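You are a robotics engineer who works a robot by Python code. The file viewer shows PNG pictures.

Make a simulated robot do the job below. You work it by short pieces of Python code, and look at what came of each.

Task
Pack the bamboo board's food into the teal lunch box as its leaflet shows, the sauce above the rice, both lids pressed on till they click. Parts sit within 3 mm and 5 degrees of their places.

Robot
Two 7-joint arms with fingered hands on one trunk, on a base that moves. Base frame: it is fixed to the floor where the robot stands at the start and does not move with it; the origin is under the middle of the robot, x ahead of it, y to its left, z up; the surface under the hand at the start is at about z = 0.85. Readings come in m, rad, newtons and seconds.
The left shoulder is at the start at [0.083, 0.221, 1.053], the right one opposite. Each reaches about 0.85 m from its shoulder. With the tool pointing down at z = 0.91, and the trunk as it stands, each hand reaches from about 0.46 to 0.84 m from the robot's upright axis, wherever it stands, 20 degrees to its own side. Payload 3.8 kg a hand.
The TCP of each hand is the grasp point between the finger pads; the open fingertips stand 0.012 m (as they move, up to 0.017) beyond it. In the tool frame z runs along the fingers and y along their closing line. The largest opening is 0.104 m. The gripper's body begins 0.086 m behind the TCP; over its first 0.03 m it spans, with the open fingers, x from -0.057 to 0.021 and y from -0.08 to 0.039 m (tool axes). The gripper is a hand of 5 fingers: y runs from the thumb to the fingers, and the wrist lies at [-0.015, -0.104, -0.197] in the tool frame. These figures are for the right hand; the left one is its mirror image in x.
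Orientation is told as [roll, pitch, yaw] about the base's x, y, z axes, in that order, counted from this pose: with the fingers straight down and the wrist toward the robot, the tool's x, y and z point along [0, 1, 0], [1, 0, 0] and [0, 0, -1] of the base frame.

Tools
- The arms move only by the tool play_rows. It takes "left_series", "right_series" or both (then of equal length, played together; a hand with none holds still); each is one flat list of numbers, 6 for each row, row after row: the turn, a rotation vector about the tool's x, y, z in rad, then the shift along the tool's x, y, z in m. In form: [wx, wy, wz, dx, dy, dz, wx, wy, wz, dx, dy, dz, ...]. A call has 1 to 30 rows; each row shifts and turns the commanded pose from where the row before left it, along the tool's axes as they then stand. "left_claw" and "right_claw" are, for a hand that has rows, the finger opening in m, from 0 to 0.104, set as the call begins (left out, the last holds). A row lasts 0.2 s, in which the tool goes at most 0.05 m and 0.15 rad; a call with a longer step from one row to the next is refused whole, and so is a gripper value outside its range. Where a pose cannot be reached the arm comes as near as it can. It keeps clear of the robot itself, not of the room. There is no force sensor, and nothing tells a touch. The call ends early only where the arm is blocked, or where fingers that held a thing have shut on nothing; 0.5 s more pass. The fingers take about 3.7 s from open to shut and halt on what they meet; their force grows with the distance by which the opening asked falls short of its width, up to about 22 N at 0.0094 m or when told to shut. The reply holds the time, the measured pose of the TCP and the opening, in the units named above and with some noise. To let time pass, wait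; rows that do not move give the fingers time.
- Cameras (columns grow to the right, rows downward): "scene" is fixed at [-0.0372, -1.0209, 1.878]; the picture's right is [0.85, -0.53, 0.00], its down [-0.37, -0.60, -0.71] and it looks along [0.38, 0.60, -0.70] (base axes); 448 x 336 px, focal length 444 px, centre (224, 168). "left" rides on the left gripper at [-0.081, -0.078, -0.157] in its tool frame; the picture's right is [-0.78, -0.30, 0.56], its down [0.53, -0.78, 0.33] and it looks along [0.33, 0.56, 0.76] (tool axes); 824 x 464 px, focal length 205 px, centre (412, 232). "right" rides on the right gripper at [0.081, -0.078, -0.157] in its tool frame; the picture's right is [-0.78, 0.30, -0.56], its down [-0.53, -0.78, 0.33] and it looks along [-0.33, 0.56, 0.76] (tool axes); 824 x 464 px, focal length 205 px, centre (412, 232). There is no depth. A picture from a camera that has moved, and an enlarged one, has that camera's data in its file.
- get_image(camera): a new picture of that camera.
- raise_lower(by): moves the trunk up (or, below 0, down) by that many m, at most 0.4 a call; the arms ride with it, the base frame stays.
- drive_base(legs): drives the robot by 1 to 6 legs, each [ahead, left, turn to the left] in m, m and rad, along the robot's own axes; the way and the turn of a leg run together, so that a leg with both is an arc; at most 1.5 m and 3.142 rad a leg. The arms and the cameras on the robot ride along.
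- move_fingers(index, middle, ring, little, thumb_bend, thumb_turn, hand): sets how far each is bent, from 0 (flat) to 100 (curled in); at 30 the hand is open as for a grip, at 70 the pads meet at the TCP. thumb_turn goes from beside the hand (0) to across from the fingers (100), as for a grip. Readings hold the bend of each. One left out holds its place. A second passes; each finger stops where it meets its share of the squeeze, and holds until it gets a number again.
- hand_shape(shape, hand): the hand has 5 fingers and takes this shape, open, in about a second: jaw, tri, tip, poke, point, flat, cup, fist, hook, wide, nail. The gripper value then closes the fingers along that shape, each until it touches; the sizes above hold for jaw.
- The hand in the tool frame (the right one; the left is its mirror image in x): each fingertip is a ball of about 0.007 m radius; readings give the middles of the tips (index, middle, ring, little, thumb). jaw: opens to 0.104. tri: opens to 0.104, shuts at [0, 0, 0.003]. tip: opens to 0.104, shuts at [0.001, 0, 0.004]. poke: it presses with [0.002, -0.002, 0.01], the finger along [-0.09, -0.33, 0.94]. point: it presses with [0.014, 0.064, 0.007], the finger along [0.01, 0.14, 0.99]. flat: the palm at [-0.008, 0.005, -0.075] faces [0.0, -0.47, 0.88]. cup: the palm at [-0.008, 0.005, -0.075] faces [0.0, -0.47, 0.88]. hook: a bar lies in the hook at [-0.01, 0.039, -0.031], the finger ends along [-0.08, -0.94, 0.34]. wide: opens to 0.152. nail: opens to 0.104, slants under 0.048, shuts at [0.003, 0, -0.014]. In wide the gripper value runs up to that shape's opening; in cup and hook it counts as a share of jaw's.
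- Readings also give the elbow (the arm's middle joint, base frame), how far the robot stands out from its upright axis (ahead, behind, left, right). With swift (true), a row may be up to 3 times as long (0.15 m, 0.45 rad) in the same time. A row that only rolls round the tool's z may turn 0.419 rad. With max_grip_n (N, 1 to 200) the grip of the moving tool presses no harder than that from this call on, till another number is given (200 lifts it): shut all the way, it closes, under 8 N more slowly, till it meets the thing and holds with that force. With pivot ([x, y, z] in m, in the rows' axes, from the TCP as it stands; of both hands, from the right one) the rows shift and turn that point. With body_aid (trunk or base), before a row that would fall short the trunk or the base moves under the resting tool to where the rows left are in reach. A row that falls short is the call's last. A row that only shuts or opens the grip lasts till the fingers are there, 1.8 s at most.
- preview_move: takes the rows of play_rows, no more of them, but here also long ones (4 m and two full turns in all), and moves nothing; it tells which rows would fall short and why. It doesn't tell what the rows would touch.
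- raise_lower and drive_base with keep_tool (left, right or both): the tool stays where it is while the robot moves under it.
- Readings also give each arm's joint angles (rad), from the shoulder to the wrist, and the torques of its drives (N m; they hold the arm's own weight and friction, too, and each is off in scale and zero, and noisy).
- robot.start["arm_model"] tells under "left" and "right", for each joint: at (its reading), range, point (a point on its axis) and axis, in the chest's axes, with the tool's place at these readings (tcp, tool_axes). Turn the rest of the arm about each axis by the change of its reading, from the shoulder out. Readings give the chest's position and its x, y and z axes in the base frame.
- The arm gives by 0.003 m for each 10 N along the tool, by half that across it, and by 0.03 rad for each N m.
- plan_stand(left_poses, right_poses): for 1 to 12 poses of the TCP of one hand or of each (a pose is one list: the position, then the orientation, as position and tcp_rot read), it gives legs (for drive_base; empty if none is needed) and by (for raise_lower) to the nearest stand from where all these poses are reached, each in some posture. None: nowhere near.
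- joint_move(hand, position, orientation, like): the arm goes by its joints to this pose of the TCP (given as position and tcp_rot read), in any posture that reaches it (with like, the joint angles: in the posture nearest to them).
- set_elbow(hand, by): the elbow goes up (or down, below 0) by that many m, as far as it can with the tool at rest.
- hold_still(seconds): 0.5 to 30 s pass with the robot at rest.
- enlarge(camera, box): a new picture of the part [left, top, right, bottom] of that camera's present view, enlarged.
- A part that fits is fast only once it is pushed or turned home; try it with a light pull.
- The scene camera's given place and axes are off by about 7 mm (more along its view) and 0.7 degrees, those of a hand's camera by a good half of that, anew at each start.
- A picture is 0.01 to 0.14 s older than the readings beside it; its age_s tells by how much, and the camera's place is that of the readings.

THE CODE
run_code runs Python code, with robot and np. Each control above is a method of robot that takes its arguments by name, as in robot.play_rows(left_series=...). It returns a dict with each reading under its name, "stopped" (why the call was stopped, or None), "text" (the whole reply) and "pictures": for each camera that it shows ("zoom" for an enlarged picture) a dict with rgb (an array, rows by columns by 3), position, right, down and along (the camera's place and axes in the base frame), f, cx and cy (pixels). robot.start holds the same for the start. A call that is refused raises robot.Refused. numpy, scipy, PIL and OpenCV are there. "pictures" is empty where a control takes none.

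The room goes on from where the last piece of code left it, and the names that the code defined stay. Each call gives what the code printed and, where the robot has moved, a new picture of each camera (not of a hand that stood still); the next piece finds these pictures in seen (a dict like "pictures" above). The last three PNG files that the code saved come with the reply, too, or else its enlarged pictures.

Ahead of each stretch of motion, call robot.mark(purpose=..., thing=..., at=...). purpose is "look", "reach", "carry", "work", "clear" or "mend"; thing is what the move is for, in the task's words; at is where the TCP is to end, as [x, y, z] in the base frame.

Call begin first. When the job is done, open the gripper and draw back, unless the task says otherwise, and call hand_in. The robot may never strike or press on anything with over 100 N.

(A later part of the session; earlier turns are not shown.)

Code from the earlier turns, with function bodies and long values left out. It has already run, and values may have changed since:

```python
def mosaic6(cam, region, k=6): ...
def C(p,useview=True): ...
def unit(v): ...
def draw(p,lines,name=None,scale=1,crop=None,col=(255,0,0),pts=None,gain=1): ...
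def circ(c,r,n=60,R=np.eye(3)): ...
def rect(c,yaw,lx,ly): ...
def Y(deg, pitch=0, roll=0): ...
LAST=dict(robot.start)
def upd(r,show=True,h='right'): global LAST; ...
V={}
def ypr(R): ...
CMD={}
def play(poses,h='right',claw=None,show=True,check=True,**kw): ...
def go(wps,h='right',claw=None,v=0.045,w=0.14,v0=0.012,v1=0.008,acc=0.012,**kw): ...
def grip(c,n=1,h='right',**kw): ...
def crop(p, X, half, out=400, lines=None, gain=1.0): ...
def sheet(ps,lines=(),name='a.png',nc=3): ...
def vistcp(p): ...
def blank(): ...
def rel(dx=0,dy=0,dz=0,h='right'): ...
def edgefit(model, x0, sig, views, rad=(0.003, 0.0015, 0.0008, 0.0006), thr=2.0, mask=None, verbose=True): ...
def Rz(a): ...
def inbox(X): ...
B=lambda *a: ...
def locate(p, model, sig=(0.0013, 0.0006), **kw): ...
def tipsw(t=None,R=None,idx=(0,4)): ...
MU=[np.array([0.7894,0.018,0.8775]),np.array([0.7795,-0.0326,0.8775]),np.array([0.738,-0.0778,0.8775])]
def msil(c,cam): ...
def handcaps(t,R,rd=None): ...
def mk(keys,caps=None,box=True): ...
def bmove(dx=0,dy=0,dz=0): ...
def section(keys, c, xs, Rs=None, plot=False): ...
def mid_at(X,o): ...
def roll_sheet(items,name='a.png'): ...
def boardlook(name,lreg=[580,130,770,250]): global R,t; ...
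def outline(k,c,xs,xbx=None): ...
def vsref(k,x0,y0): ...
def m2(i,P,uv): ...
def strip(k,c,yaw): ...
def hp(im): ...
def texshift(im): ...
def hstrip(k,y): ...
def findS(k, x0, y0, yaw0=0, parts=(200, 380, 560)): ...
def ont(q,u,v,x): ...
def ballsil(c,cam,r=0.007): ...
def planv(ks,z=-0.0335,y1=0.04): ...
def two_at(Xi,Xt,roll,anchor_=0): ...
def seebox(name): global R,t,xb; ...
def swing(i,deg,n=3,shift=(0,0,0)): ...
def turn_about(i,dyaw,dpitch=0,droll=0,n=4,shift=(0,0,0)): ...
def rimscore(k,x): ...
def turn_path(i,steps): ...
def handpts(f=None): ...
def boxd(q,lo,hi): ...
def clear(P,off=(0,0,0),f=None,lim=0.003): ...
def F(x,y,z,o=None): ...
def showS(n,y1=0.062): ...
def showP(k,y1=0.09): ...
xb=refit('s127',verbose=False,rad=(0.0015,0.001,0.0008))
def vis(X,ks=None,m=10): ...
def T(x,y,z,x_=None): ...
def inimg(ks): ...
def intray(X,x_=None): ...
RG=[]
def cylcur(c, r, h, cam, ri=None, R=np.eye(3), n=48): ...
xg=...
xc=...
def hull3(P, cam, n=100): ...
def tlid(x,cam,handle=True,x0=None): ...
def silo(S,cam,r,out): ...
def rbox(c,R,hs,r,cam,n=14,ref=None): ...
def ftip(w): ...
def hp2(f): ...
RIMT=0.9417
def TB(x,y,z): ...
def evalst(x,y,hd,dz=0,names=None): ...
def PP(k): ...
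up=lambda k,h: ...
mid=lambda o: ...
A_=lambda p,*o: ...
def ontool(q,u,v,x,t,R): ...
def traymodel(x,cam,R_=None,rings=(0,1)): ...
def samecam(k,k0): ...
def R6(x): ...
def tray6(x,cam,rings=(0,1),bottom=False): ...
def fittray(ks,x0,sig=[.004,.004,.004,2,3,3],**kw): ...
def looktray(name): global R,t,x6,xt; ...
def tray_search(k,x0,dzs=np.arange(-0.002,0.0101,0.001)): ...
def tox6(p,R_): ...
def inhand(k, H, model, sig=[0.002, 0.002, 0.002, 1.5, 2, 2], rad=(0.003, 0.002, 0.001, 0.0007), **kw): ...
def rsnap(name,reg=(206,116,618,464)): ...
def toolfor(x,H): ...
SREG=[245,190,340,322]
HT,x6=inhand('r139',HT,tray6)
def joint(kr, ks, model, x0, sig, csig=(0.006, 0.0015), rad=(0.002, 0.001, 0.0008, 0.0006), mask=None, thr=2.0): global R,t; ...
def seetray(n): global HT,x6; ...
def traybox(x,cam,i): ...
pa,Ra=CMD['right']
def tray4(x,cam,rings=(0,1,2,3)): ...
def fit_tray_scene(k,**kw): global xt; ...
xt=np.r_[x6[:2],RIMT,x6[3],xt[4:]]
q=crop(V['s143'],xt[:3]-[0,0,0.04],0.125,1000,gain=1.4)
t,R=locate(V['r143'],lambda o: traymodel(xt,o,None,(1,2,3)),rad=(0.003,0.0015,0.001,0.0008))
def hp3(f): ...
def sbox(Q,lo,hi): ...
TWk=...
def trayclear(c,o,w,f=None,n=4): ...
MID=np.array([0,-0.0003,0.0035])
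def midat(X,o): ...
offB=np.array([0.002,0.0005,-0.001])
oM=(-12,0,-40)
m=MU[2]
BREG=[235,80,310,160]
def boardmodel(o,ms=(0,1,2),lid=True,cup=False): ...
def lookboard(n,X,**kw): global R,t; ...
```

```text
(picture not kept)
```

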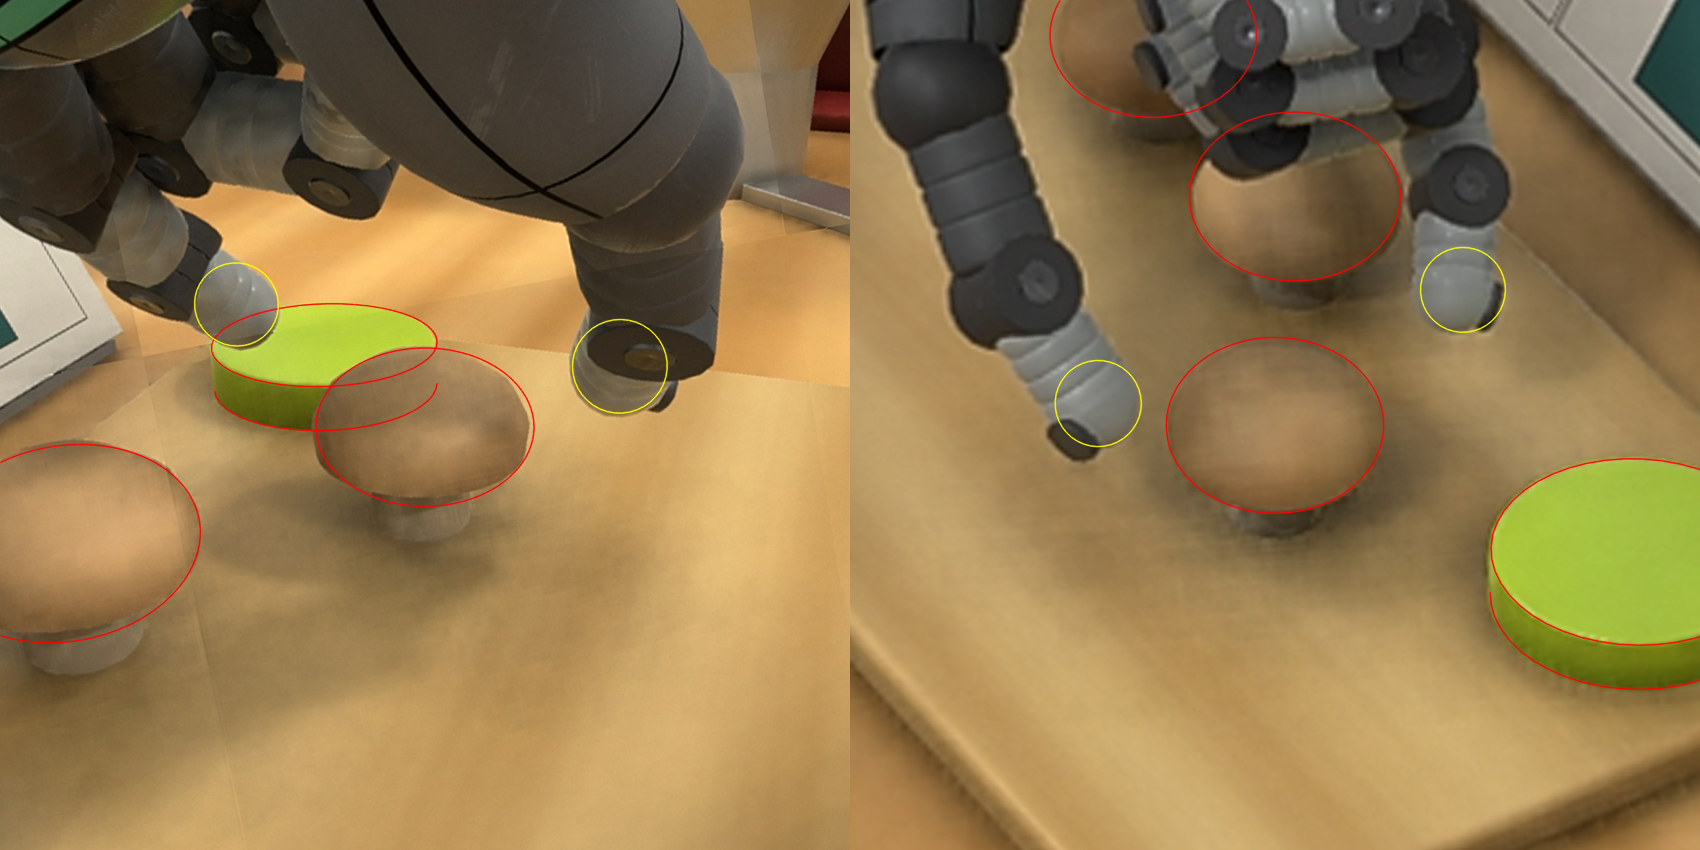

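```python
def hmask(ks,caps,extra=None):
    # hides what lies behind the hand's parts or outside the picture
    def m(i,P,uv):
        o=C(V[ks[i]])['position']; H,W=V[ks[i]]['rgb'].shape[:2]; ok=(uv[:,0]>5)&(uv[:,0]<W-5)&(uv[:,1]>5)&(uv[:,1]<H-5)
        D=P-o; L=np.linalg.norm(D,axis=1); D=D/L[:,None]
        for a,b,r in caps:
            for s in np.linspace(0,1,6 if np.any(np.array(a)!=np.array(b)) else 1):
                c=np.array(a)*(1-s)+np.array(b)*s-o; al=D@c; ok&=~((np.sqrt(np.maximum(c@c-al*al,0))<r)&(al<L+r*0.5))
        return ok&(extra(i,P,uv) if extra else True)
    return m
def tipcaps(t,R,f=None,pad=0.0015):
    return [(t+R@a,t+R@a,r+pad) for n,a,r in hp2(f if f is not None else LAST['right_fingertips'])]+handcaps(t,R)[-4:]
t,R=locate(V['r144'],lambda o:boardmodel(o),sig=(0.006,0.002),rad=(0.002,0.001,0.0007),mask=hmask(['r144'],tipcaps(t,R)),thr=1.2)
ims=[]
for m_ in MU:
    q=crop(V['r144'],m_,0.025,600,gain=1.9); ims.append(q['rgb'])
for m_ in MU:
    q=crop(V['r144'],m_,0.025,600,gain=1.9); ims.append(draw(q,[[msil(m_,q['position'])],circ(m_-[0,0,0.017],0.008),circ(m_,0.0179)]))
sheet(ims)
```

```text
fit n [297] of [342] median mm 0.19
seen tcp [ 0.7399 -0.0747  0.8965] [-11.91   0.09 -40.12] | minus cmd [ 3.2  1.4 -0.7] [ 0.09  0.09 -0.12]
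at 373 s; pictures: a.png
```

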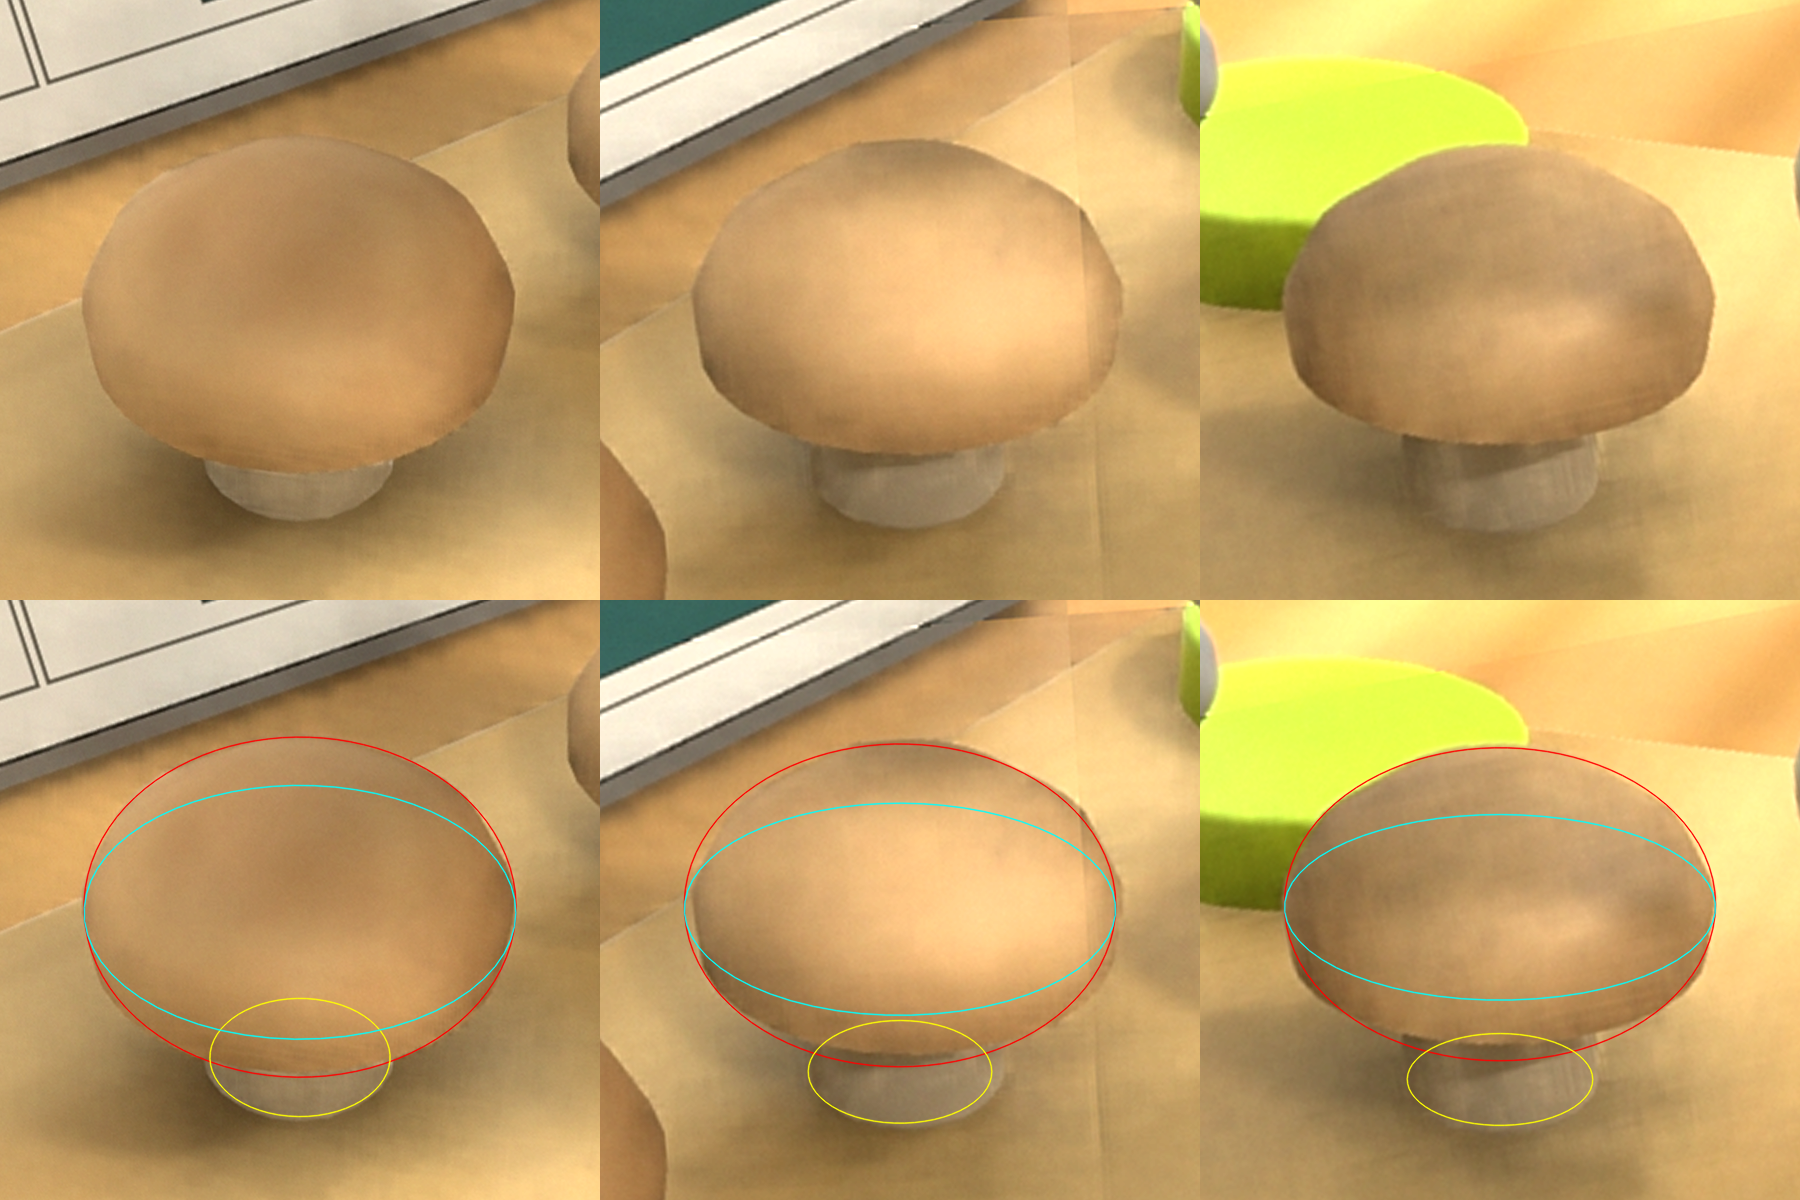

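```python
_a=np.linspace(0,2*np.pi,97)[:-1]; _ph=np.linspace(0,2*np.pi,241)[:-1]; _th=np.linspace(0,2*np.pi,73)
_N=np.stack([np.cos(_ph),np.sin(_ph)],1); _T=np.stack([np.cos(_th),np.sin(_th)],1); _cs=np.maximum(_T@_N.T,1e-6)
def revsil(c,R_,prof,cam):
    c=np.array(c); P=c+np.vstack([np.stack([r*np.cos(_a),r*np.sin(_a),0*_a+z],1) for r,z in prof])@R_.T
    D=np.linalg.norm(c-cam); a=(c-cam)/D; e1=unit(np.cross(a,[0,0,1.])); e2=np.cross(a,e1); Q=P-cam; uv=np.stack([Q@e1,Q@e2],1)/(Q@a)[:,None]*D
    rho=((uv@_N.T).max(0)[None]/_cs).min(1); return c+rho[:,None]*(_T[:,:1]*e1+_T[:,1:]*e2)
MP=np.array([18,17.3,-5.3,14.7,6.5,8,10.5,12,8.2,-18])/1000
def mush(c,cam,R_=np.eye(3),P=None,stem=True):
    P=MP if P is None else P; c=np.array(c)
    o=[revsil(c,R_,[(P[0],0),(P[1],P[2]),(P[3],P[4]),(P[5],P[6]),(0.0005,P[7])],cam)]
    if stem: o+=cylcur(c+R_[:,2]*(P[9]+0.003),P[8],0.003,cam,R=R_)[1:2]
    return o
ks=['r144','s128b','l128','r13','r4']; cams=[C(V[k])['position'] for k in ks]
caps=tipcaps(t,R); m0=hmask(ks,[]); m1=hmask(ks,caps)
y=edgefit(lambda y,i:sum([mush(y[3*j:3*j+3],cams[i],P=y[9:],stem=i<2) for j in range(3)],[]),np.r_[np.concatenate(MU)+[0,0,0.0005]*3,MP],[.001]*9+[.0007]*10,[V[k] for k in ks],rad=(0.0012,0.0008,0.0006),mask=lambda i,P,uv:(m1 if i==0 else m0)(i,P,uv),thr=1.2)
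MP=y[9:]; MU=[y[3*j:3*j+3].copy() for j in range(3)]; print((MP*1000).round(1),MU)
def boardmodel(o,ms=(0,1,2),lid=True,cup=False):
    return sum([mush(MU[i],o) for i in ms],[])+(cylcur(xg[:3],xg[3],xg[4],o)[:2] if lid else [])+(cylcur(xc[:3],xc[3],xc[4],o,xc[5]) if cup else [])
def lookboard(n,X,new=True,**kw):
    global t,R
    if new: rsnap('r'+n); V['s'+n]=mosaic6('scene',BREG); blank()
    t,R=vistcp(V['r'+n])
    t,R=locate(V['r'+n],lambda o:boardmodel(o,**kw),sig=(0.006,0.002),rad=(0.002,0.001,0.0007),mask=hmask(['r'+n],tipcaps(t,R)),thr=1.2)
    tp=tipsw(t,R); Rh=Rz(ypr(R)[0]); print('tips from target (hand yaw axes)',[((a-X)@Rh*1000).round(1) for a in tp],'mid world',((np.mean(tp,0)-X)*1000).round(1))
    sheet([draw(q,[boardmodel(q['position'],**kw),[ballsil(a,q['position']) for a in tp]]) for q in [crop(V[k+n],X,0.05,850,gain=1.5) for k in 'rs']],nc=2)
    return np.mean(tp,0)-X
m=MU[2]+[0,0,MP[2]/2]; e=lookboard('144',m,new=False)
```

```text
fit n [288, 281, 194, 0, 157] of [291, 291, 219, 219, 219] median mm 0.13
[ 18.   17.4  -5.   15.5   5.1   8.1   9.9  12.    8.4 -18.3] [array([0.7903, 0.0176, 0.8782]), array([ 0.7796, -0.0334,  0.8783]), array([ 0.7382, -0.0777,  0.8784])]
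fit n [333] of [363] median mm 0.06
seen tcp [ 0.74   -0.0745  0.8965] [-12.04   0.04 -40.1 ] | minus cmd [ 3.2  1.7 -0.7] [-0.04  0.04 -0.1 ]
tips from target (hand yaw axes) [array([33.7,  0.3, 18. ]), array([-32.9,   1.4,  18. ])] mid world [ 0.5  0.7 18. ]
at 373 s; pictures: a.png
```

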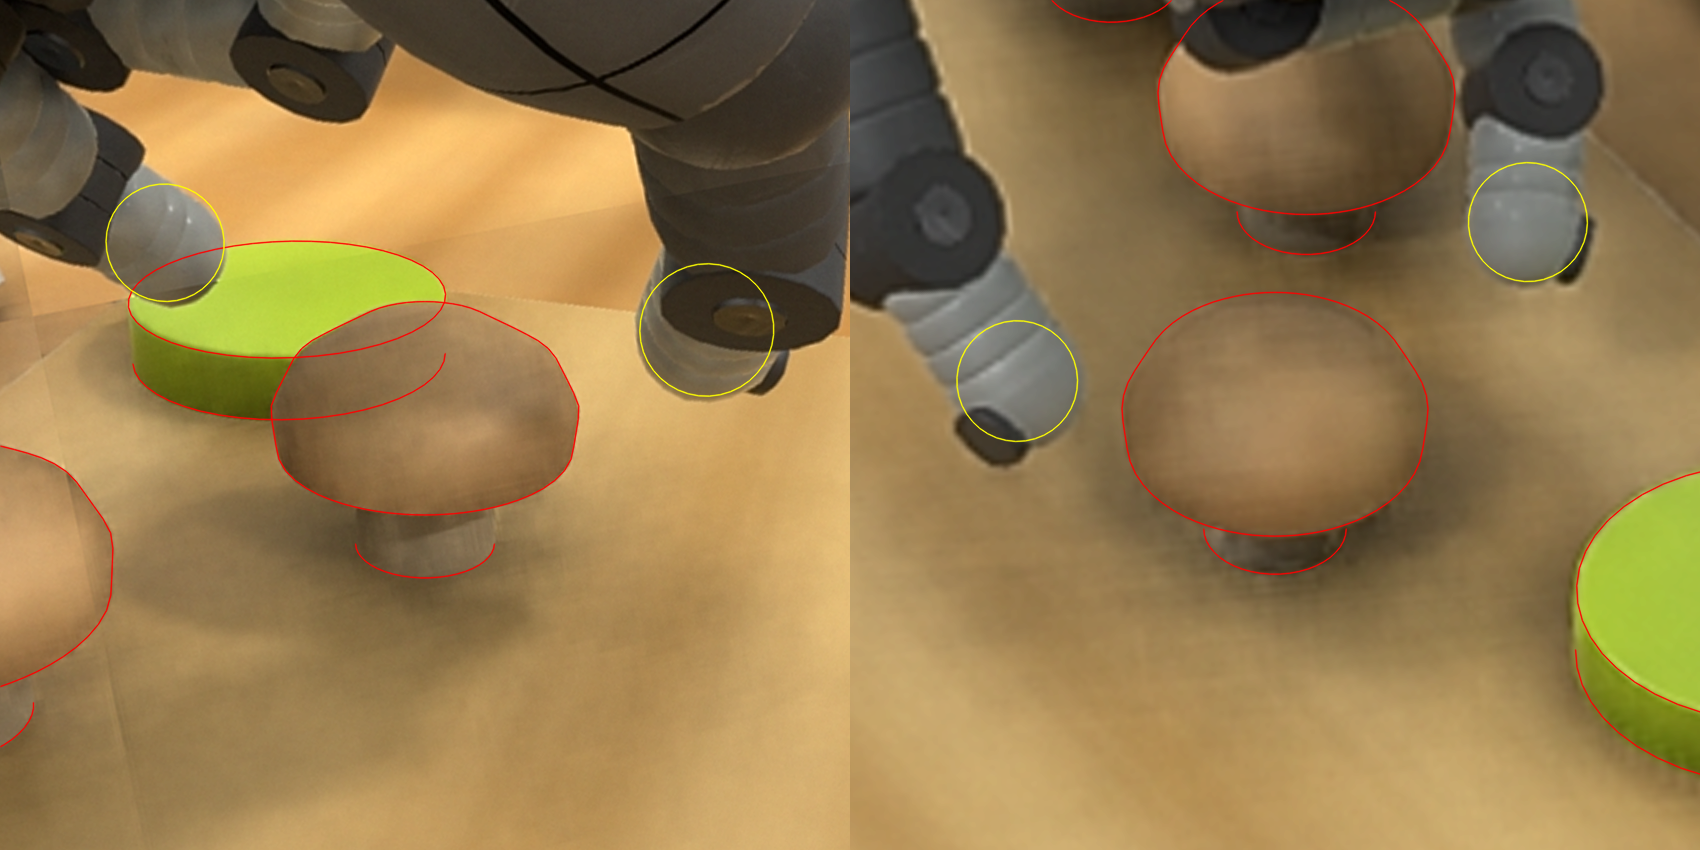

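```python
go([(CMD['right'][0]-e+[0,0,0.0002],None)],v=0.008,v0=0.006,v1=0.003)
e=lookboard('145',m)
if np.abs(e).max()<0.0013:
    grip(0.0,1,max_grip_n=5)
    e=lookboard('146',m,ms=(0,1))
    def mush6(x,cam): return mush(x[:3],cam,R6(x))
    ks=['r146','s146']; cams=[C(V[k])['position'] for k in ks]
    xm=edgefit(lambda x,i:mush6(x,cams[i]),np.r_[MU[2],0,0,0],[.002]*3+[.01,5,5],[V[k] for k in ks],rad=(0.003,0.0015,0.001,0.0006),mask=hmask(ks,tipcaps(t,R)),thr=1.2); print(((xm[:3]-MU[2])*1000).round(1),xm[3:].round(1))
    sheet([draw(q,[mush6(xm,q['position']),[ballsil(a,q['position']) for a in tipsw(t,R)]]) for q in [crop(V[k],m,0.05,850,gain=1.5) for k in ks]],nc=2)
```

```text
t 374.1 stopped: None | pos [0.7381, -0.0767, 0.8781] rpy [-40.1  -0.1 -12.1] w 0.0514
   q [0.74, 0.534, -0.66, 1.246, -0.14, -1.62, 0.621] tau [20.15, 2.26, 3.53, 2.59, -0.91, 0.15, 0.06] elbow [0.3931, -0.1364, 1.0523] base [0.0766, 0.1276, 0.347] chest [0.0648, 0.121, 1.2406]
   rows 3 meas-cmd mm [ 1.9  0.2 -1.3] deg [-0.09 -0.06 -0.11]
fit n [315] of [363] median mm 0.07
seen tcp [ 0.7386 -0.0764  0.8783] [-12.03   0.26 -40.07] | minus cmd [ 2.3  0.5 -1.1] [-0.03  0.26 -0.07]
tips from target (hand yaw axes) [array([32.7, -1.9, -0.3]), array([-33.9,  -0.8,  -0.1])] mid world [-0.9 -1.2 -0.2]
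t 375.6 stopped: None | pos [0.7384, -0.0763, 0.8779] rpy [-40.1  -0.1 -12.1] w 0.0282
   q [0.742, 0.532, -0.661, 1.243, -0.14, -1.62, 0.621] tau [19.58, 2.88, 3.85, 2.8, -0.87, 0.08, 0.03] elbow [0.3925, -0.1319, 1.0519] base [0.0766, 0.1276, 0.347] chest [0.0649, 0.121, 1.2406]
   rows 1 meas-cmd mm [ 2.2  0.6 -1.5] deg [-0.09 -0.06 -0.11]
   bend [59.0, 95.0, 97.0, 98.0, 58.0, 100.0] tips [[-0.0001, 0.0204, 0.0033], [-0.0091, -0.0036, -0.0516], [-0.0246, -0.0065, -0.0584], [-0.0356, -0.008, -0.0652], [0.0002, -0.0241, 0.0029]]
fit n [212] of [266] median mm 0.07
seen tcp [ 0.739  -0.0761  0.8778] [-12.02   0.02 -40.03] | minus cmd [ 2.8  0.8 -1.6] [-0.02  0.02 -0.03]
tips from target (hand yaw axes) [array([20.8, -0.5, -0.5]), array([-23.7,   0. ,  -0.4])] mid world [-1.4  0.1 -0.5]
fit n [79, 77] of [97, 97] median mm 0.13
[-1.3  0.3  0.3] [ 0.  -0.4  0.4]
at 376 s; pictures: scene, right, z.png, a.png
```

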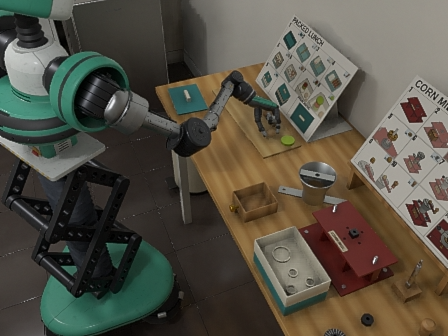

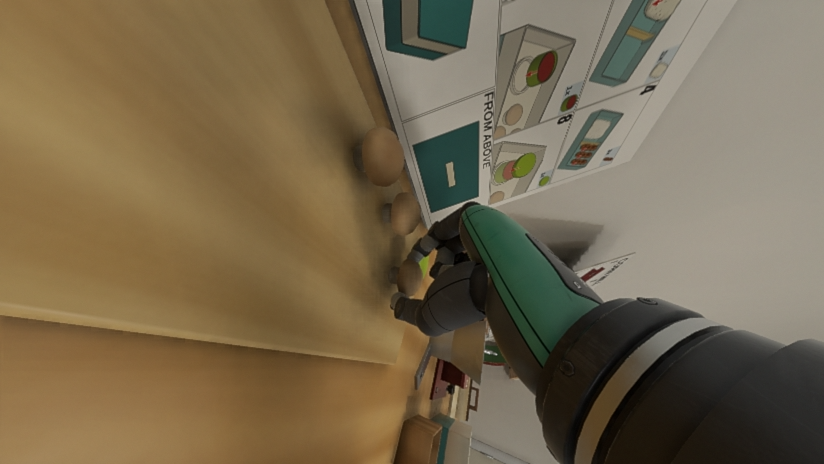

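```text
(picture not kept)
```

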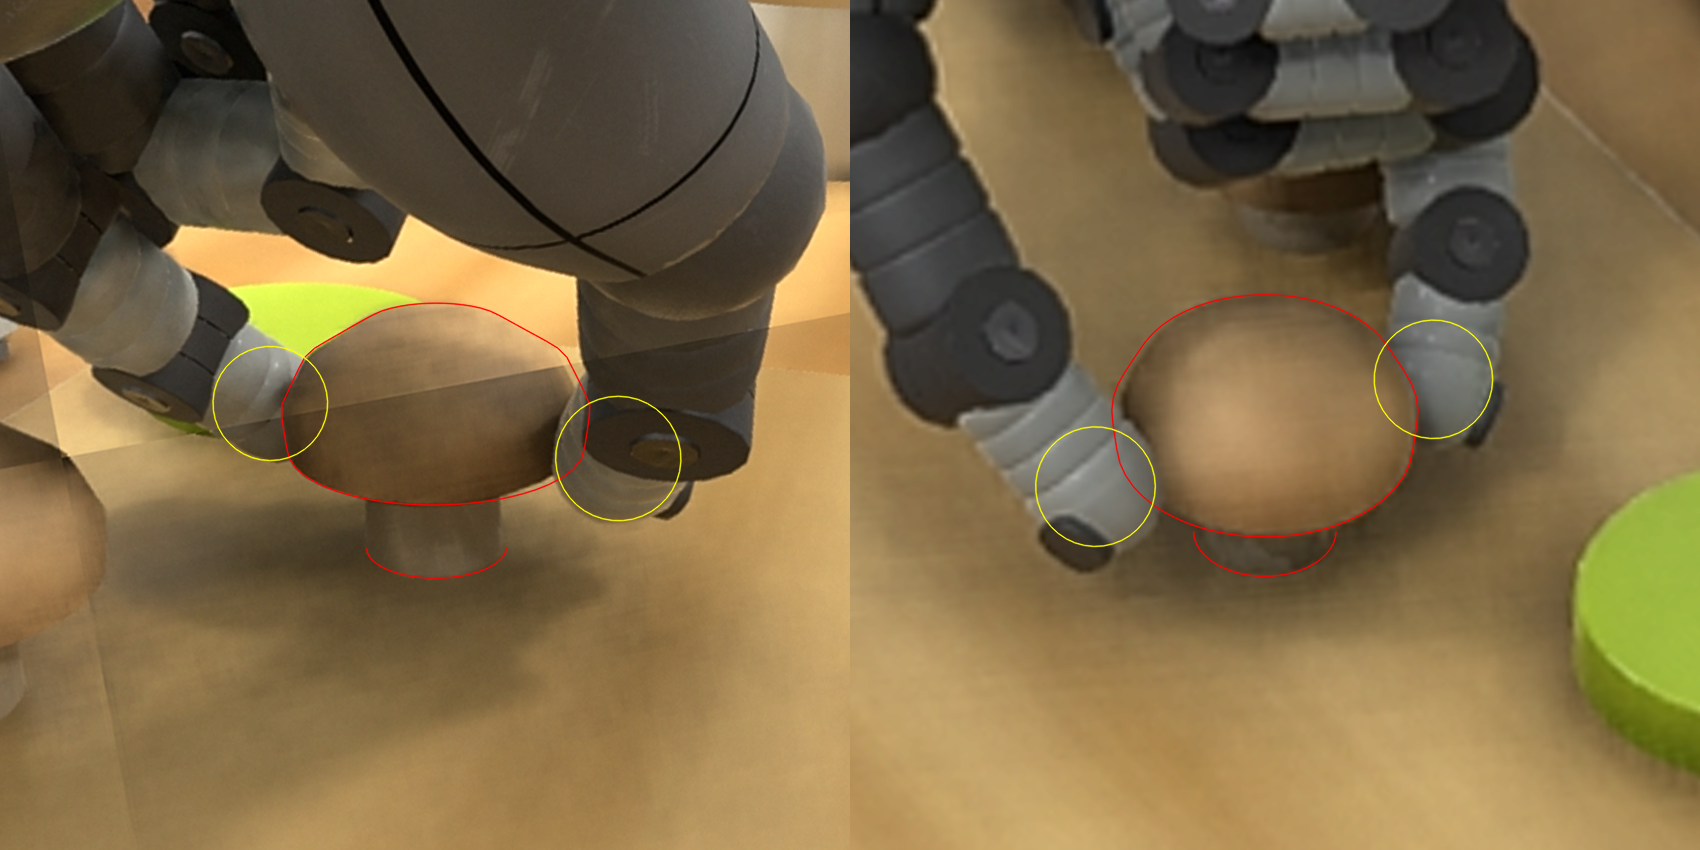

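```python
def mush6(x,cam):
    R_=R6(x); c=np.array(x[:3]); o=mush(c,cam,R_)
    if np.linalg.norm(cam-c)<0.4: o+=cylcur(c+R_[:,2]*(MP[9]+0.007),MP[8],0.007,cam,R=R_)[2:4]
    return o
ZM=-0.043-MP[9]
def ringpos(i,h=0): return T(RG[i][0],RG[i][1],ZM+h)
oN=(xt[3]-46.5,0,-40)
robot.mark(purpose='carry',thing='first mushroom',at=[float(v) for v in midat(ringpos(3,-0.003),oN).round(3)])
HM=(R.T@(xm[:3]-t),R.T@R6(xm))
go([(rel(dz=0.014),None)],v=0.008,v0=0.003,v1=0.005,acc=0.003); print(LAST['right_fingertips'])
rsnap('r147',(309,174,515,348)); t,R=vistcp(V['r147'])
HM,xm=inhand('r147',HM,mush6,sig=[.002,.002,.002,.01,3,3],mask=hmask(['r147'],tipcaps(t,R)),thr=1.2)
V['s147']=mosaic6('scene',BREG); blank()
sheet([draw(q,[mush6(xm,q['position']),[ballsil(a,q['position']) for a in tipsw(t,R)]]) for q in [crop(V[k],xm[:3],0.05,850,gain=1.5) for k in ['r147','s147']]],nc=2)
```

```text
t 376.7 stopped: None | pos [0.7379, -0.078, 0.8921] rpy [-40.   -0.1 -12.2] w 0.029
   q [0.747, 0.545, -0.651, 1.276, -0.133, -1.646, 0.602] tau [20.21, 2.7, 3.96, 2.71, -0.86, 0.06, -0.01] elbow [0.3937, -0.1375, 1.0553] base [0.0766, 0.1276, 0.347] chest [0.0649, 0.121, 1.2406]
   rows 3 meas-cmd mm [ 1.7 -1.1 -1.3] deg [-0.2  -0.11  0.01]
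[[0.0001, 0.0198, 0.0048], [-0.0077, -0.0023, -0.0562], [-0.0253, -0.0047, -0.0642], [-0.036, -0.0064, -0.0684], [0.0002, -0.0241, 0.0029]]
fit n [98] of [113] median mm 0.15
in hand mm [-2.6 -1.3  2.1] moved [-0.7  0.5  1.6] turned [-1.6  -0.54  1.36] | world [ 0.7367 -0.08    0.8919] [-0.21 -1.41 -1.62]
at 377 s; pictures: scene, right, z.png, a.png
```

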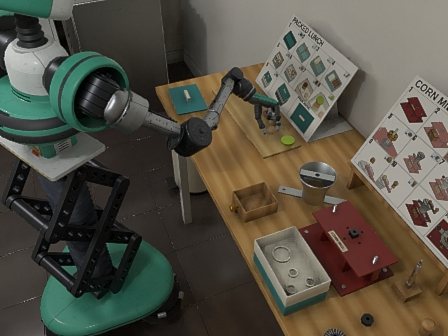

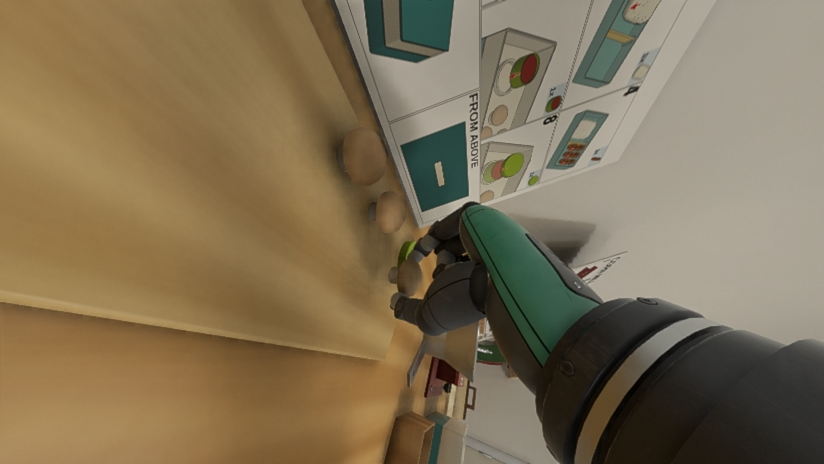

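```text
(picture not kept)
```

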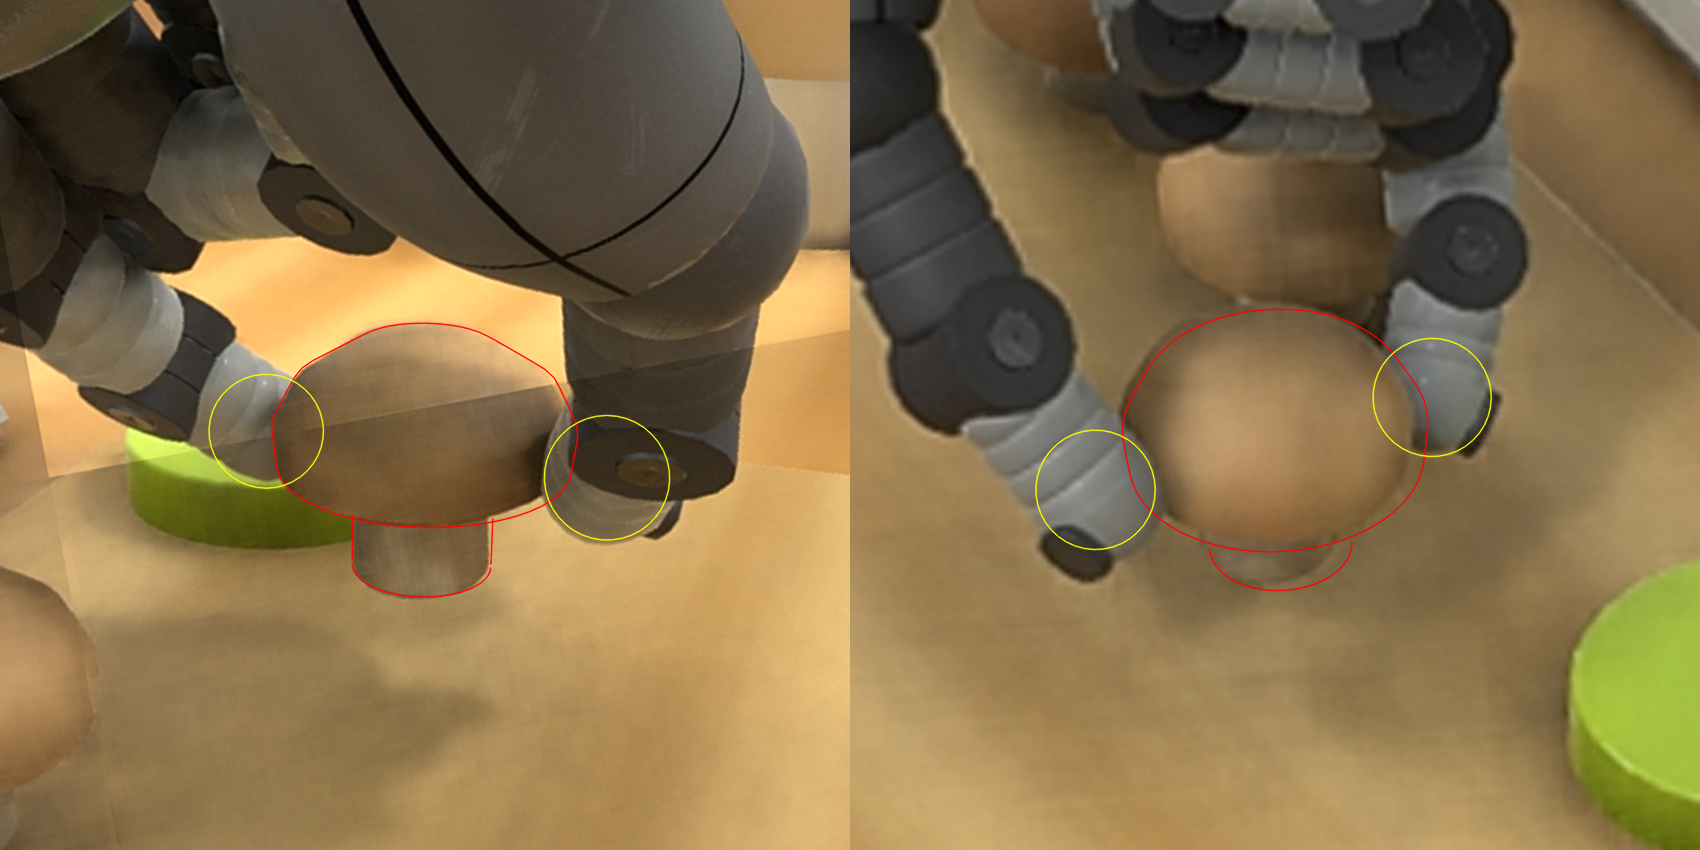

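```python
offT=np.array([0.002,0,-0.001])
def heldat(X,o,H): return np.array(X)-Y(*o)@H[0]
Rt=Rz(xt[3]); Hm=(np.array([-0.0022,-0.0017,0.0012]),HM[1])
pe=heldat(ringpos(3,0.013),oN,Hm)-offT
go([([0.715,-0.105,0.945],(-14,0,-40)),([0.57,-0.33,0.995],(-33,0,-40)),([0.452,-0.545,0.99],(-53,0,-40)),(pe+Rt@[0.009,0.009,0.024],oN),(pe,oN)],v=0.04,v0=0.006,v1=0.004,acc=0.006)
print(LAST['right_fingertips'])
TREG=[252,212,330,300]
def intrayvis(P,cam):
    # points inside the tray that the walls do not hide
    Q=intray(P); c=intray(cam); s=np.clip((0-Q[:,2])/(c[2]-Q[:,2]),0,1); X=Q+(c-Q)*s[:,None]
    return (Q[:,2]>-0.003)|((np.abs(X[:,0])<0.0555)&(np.abs(X[:,1])<0.0855))
PLACED=[]
def seemush(n,ri,new=True,held=True,half=0.05):
    global t,R,xm,HM
    if new: rsnap('r'+n); V['s'+n]=mosaic6('scene',TREG); blank()
    ks=['r'+n,'s'+n]; t,R=vistcp(V[ks[0]]); c=t+R@HM[0] if held else xm[:3]
    caps=tipcaps(t,R); balls=[(a,a,0.0195) for a in [c]+PLACED]+[(c-[0,0,0.013],)*2+(0.011,)]
    fit_tray_scene(ks[1],rad=(0.002,0.001,0.0007),mask=hmask(ks[1:],caps+balls,lambda i,P,uv:intrayvis(P,C(V[ks[1]])['position'])),verbose=False)
    t,R=locate(V[ks[0]],lambda o: traymodel(xt,o,None,(0,1,2,3)),sig=(0.01,0.004),rad=(0.003,0.0015,0.001,0.0007),mask=hmask(ks[:1],caps+balls,lambda i,P,uv:intrayvis(P,C(V[ks[0]])['position'])),thr=1.2)
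    cams=[C(V[k])['position'] for k in ks]; x0=tox6(t+R@HM[0],R@HM[1]) if held else xm.copy()
    zz=R6(x0)[:,2]; zz=zz@Rz(xt[3]); x0=np.r_[x0[:3],xt[3],np.degrees(-zz[1]),np.degrees(zz[0])]
    ring=lambda i,P,uv: intrayvis(P,cams[i])&(P[:,2]>RIMT-0.0352)
    xm=edgefit(lambda x,i:mush6(x,cams[i]),x0,[.002]*3+[.01,4,4],[V[k] for k in ks],rad=(0.003,0.0015,0.001,0.0006),mask=hmask(ks,tipcaps(t,R)+[(a,a,0.019) for a in PLACED],ring),thr=1.2)
    if held: HM=(R.T@(xm[:3]-t),R.T@R6(xm))
    rc=np.r_[RG[ri][:2],-0.043]; sb=intray(xm[:3]+R6(xm)[:,2]*MP[9])-rc
    print('cap off ring mm',((intray(xm[:3])-rc+[0,0,MP[9]])*1000).round(2),'stem foot',(sb*1000).round(2),'tilt',xm[4:].round(1),'in hand',(HM[0]*1000).round(1))
    f=LAST['right_fingertips']; print('clear',trayclear(intray(t+R@MID),ypr(R)-[xt[3],0,0],0,f))
    qs=[crop(V[k],T(*rc)+[0,0,0.018],half,800,gain=1.5) for k in ks]
    sheet([draw(q,[mush6(xm,q['position']),traymodel(xt,q['position'],None,(0,1,2,3))]) for q in qs]+[q['rgb'] for q in qs],nc=2)
    return sb
sb=seemush('148',3)
```

```text
t 381.6 stopped: None | pos [0.4083, -0.6132, 0.9288] rpy [-39.9   0.1 -56.2] w 0.029
   q [-0.665, 0.785, 1.012, 1.494, 0.117, -1.41, 0.421] tau [-0.58, 8.53, 5.7, 2.02, -0.87, 0.31, 0.05] elbow [0.1448, -0.3258, 1.0867] base [0.0766, 0.1276, 0.347] chest [0.064, 0.1205, 1.2421]
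   rows 23 meas-cmd mm [ 2.7  0.5 -1.7] deg [-0.21  0.06  0.12]
[[0.0001, 0.0198, 0.0048], [-0.0077, -0.0023, -0.0562], [-0.0253, -0.0047, -0.0642], [-0.036, -0.0064, -0.0684], [0.0002, -0.0241, 0.0029]]
tray [ 0.4397 -0.5628  0.9417 -9.493 ]
fit n [296] of [360] median mm 0.07
seen tcp [ 0.4081 -0.6127  0.9281] [-56.15   0.11 -39.72] | minus cmd [ 2.4  0.9 -2.4] [-0.15  0.11  0.28]
fit n [95, 80] of [113, 97] median mm 0.17
cap off ring mm [ 0.76  1.32 11.9 ] stem foot [ 0.68  1.44 11.9 ] tilt [0.4 0.2] in hand [-1.9 -1.6  0.6]
clear [('tIPc-x', 6.7), ('iDIPc-y', 6.7), ('tnail-x', 7.9), ('tmid-x', 8.6)]
at 382 s; pictures: scene, right, z.png, a.png
```

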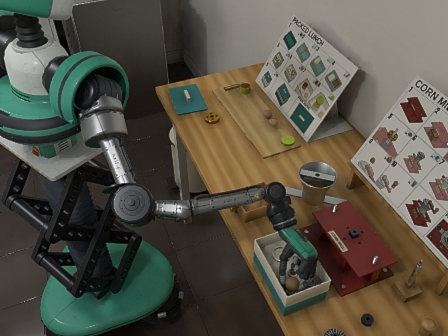

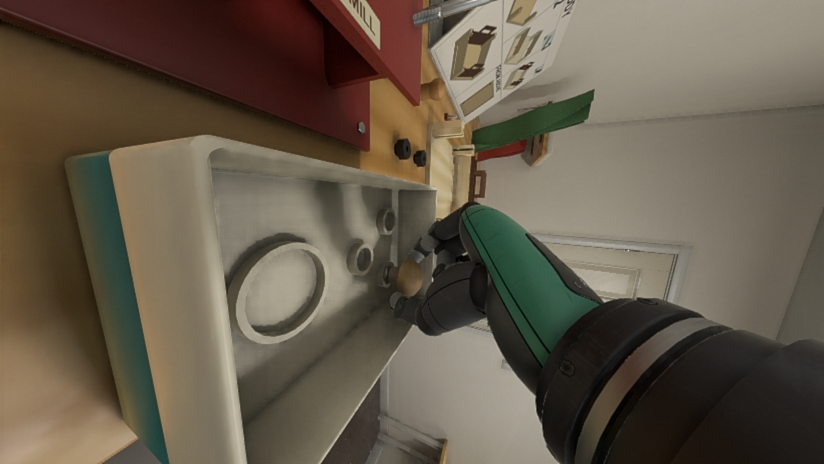

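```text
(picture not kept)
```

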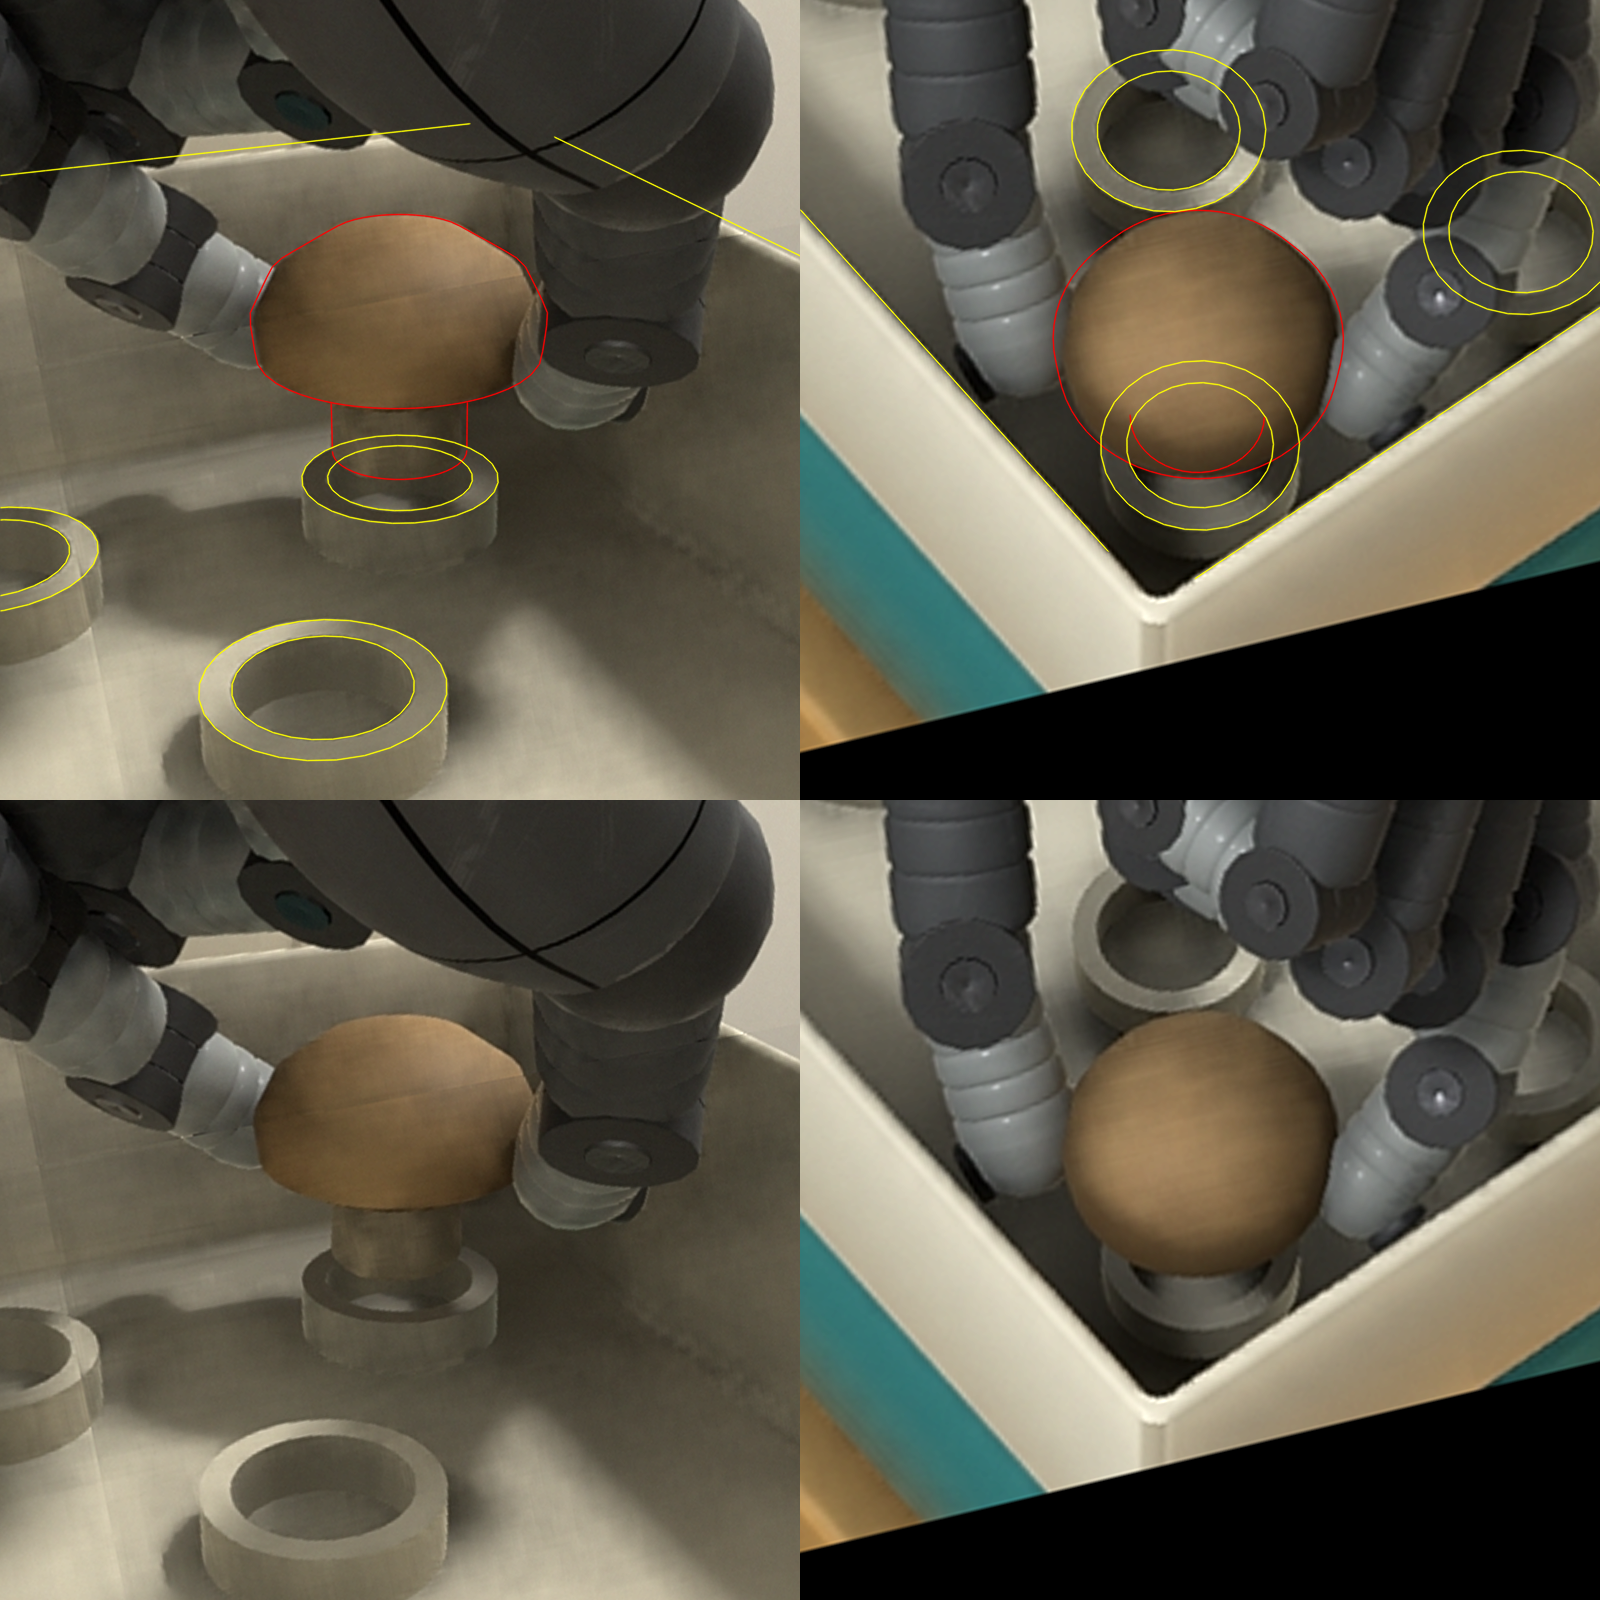

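```python
def step(dl,n=2,**kw):
    pa,Ra=CMD['right']; return play([(pa+np.array(dl)*s,Ra) for s in np.linspace(0,1,n+1)[1:]],**kw)
step(Rt@[-sb[0],-sb[1],0.0085-sb[2]])
sb=seemush('149',3)
if np.hypot(*sb[:2])<0.0007:
    pa,Ra=CMD['right']; play([(pa+Rt@[-sb[0]*.7,-sb[1]*.7,-(sb[2]-0.0005)*s],Ra) for s in (0.25,0.6,1)])
    sb=seemush('150',3)
```

```text
t 382.5 stopped: None | pos [0.4046, -0.6139, 0.9265] rpy [-39.9   0.1 -56.2] w 0.029
   q [-0.663, 0.78, 1.009, 1.489, 0.113, -1.401, 0.422] tau [0.06, 9.35, 5.4, 1.93, -0.89, 0.33, 0.08] elbow [0.1472, -0.3208, 1.0877] base [0.0766, 0.1276, 0.347] chest [0.0638, 0.1206, 1.2421]
   rows 2 meas-cmd mm [-0.1  1.1 -0.6] deg [-0.21  0.06  0.12]
tray [ 0.4397 -0.5628  0.9417 -9.5095]
fit n [277] of [360] median mm 0.07
seen tcp [ 0.4064 -0.6136  0.9249] [-56.16   0.09 -39.67] | minus cmd [ 1.6  1.4 -2.2] [-0.17  0.09  0.33]
fit n [96, 72] of [113, 97] median mm 0.15
cap off ring mm [-0.65 -0.04  8.61] stem foot [-0.72  0.17  8.61] tilt [0.6 0.2] in hand [-1.9 -1.4  0.7]
clear [('tIPc-x', 5.0), ('iDIPc-y', 5.6), ('tnail-x', 6.4), ('tmid-x', 7.1)]
at 382 s; pictures: scene, right, z.png, a.png
```

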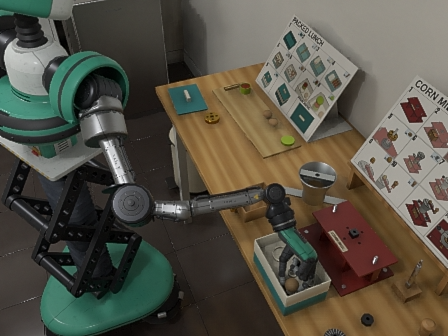

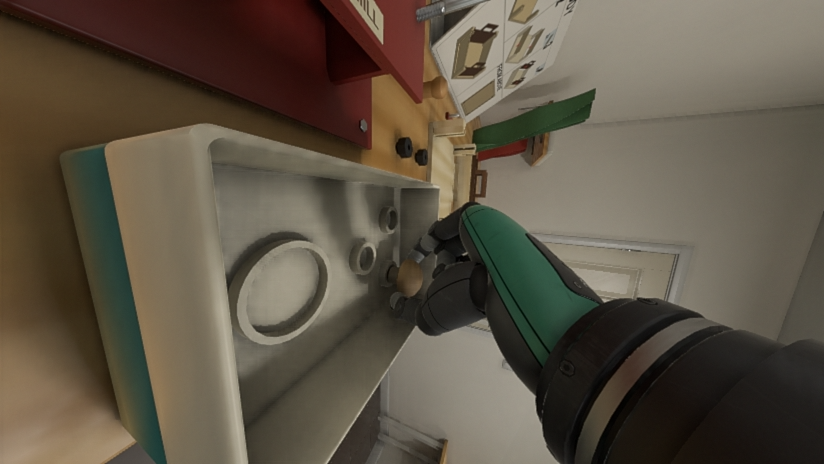

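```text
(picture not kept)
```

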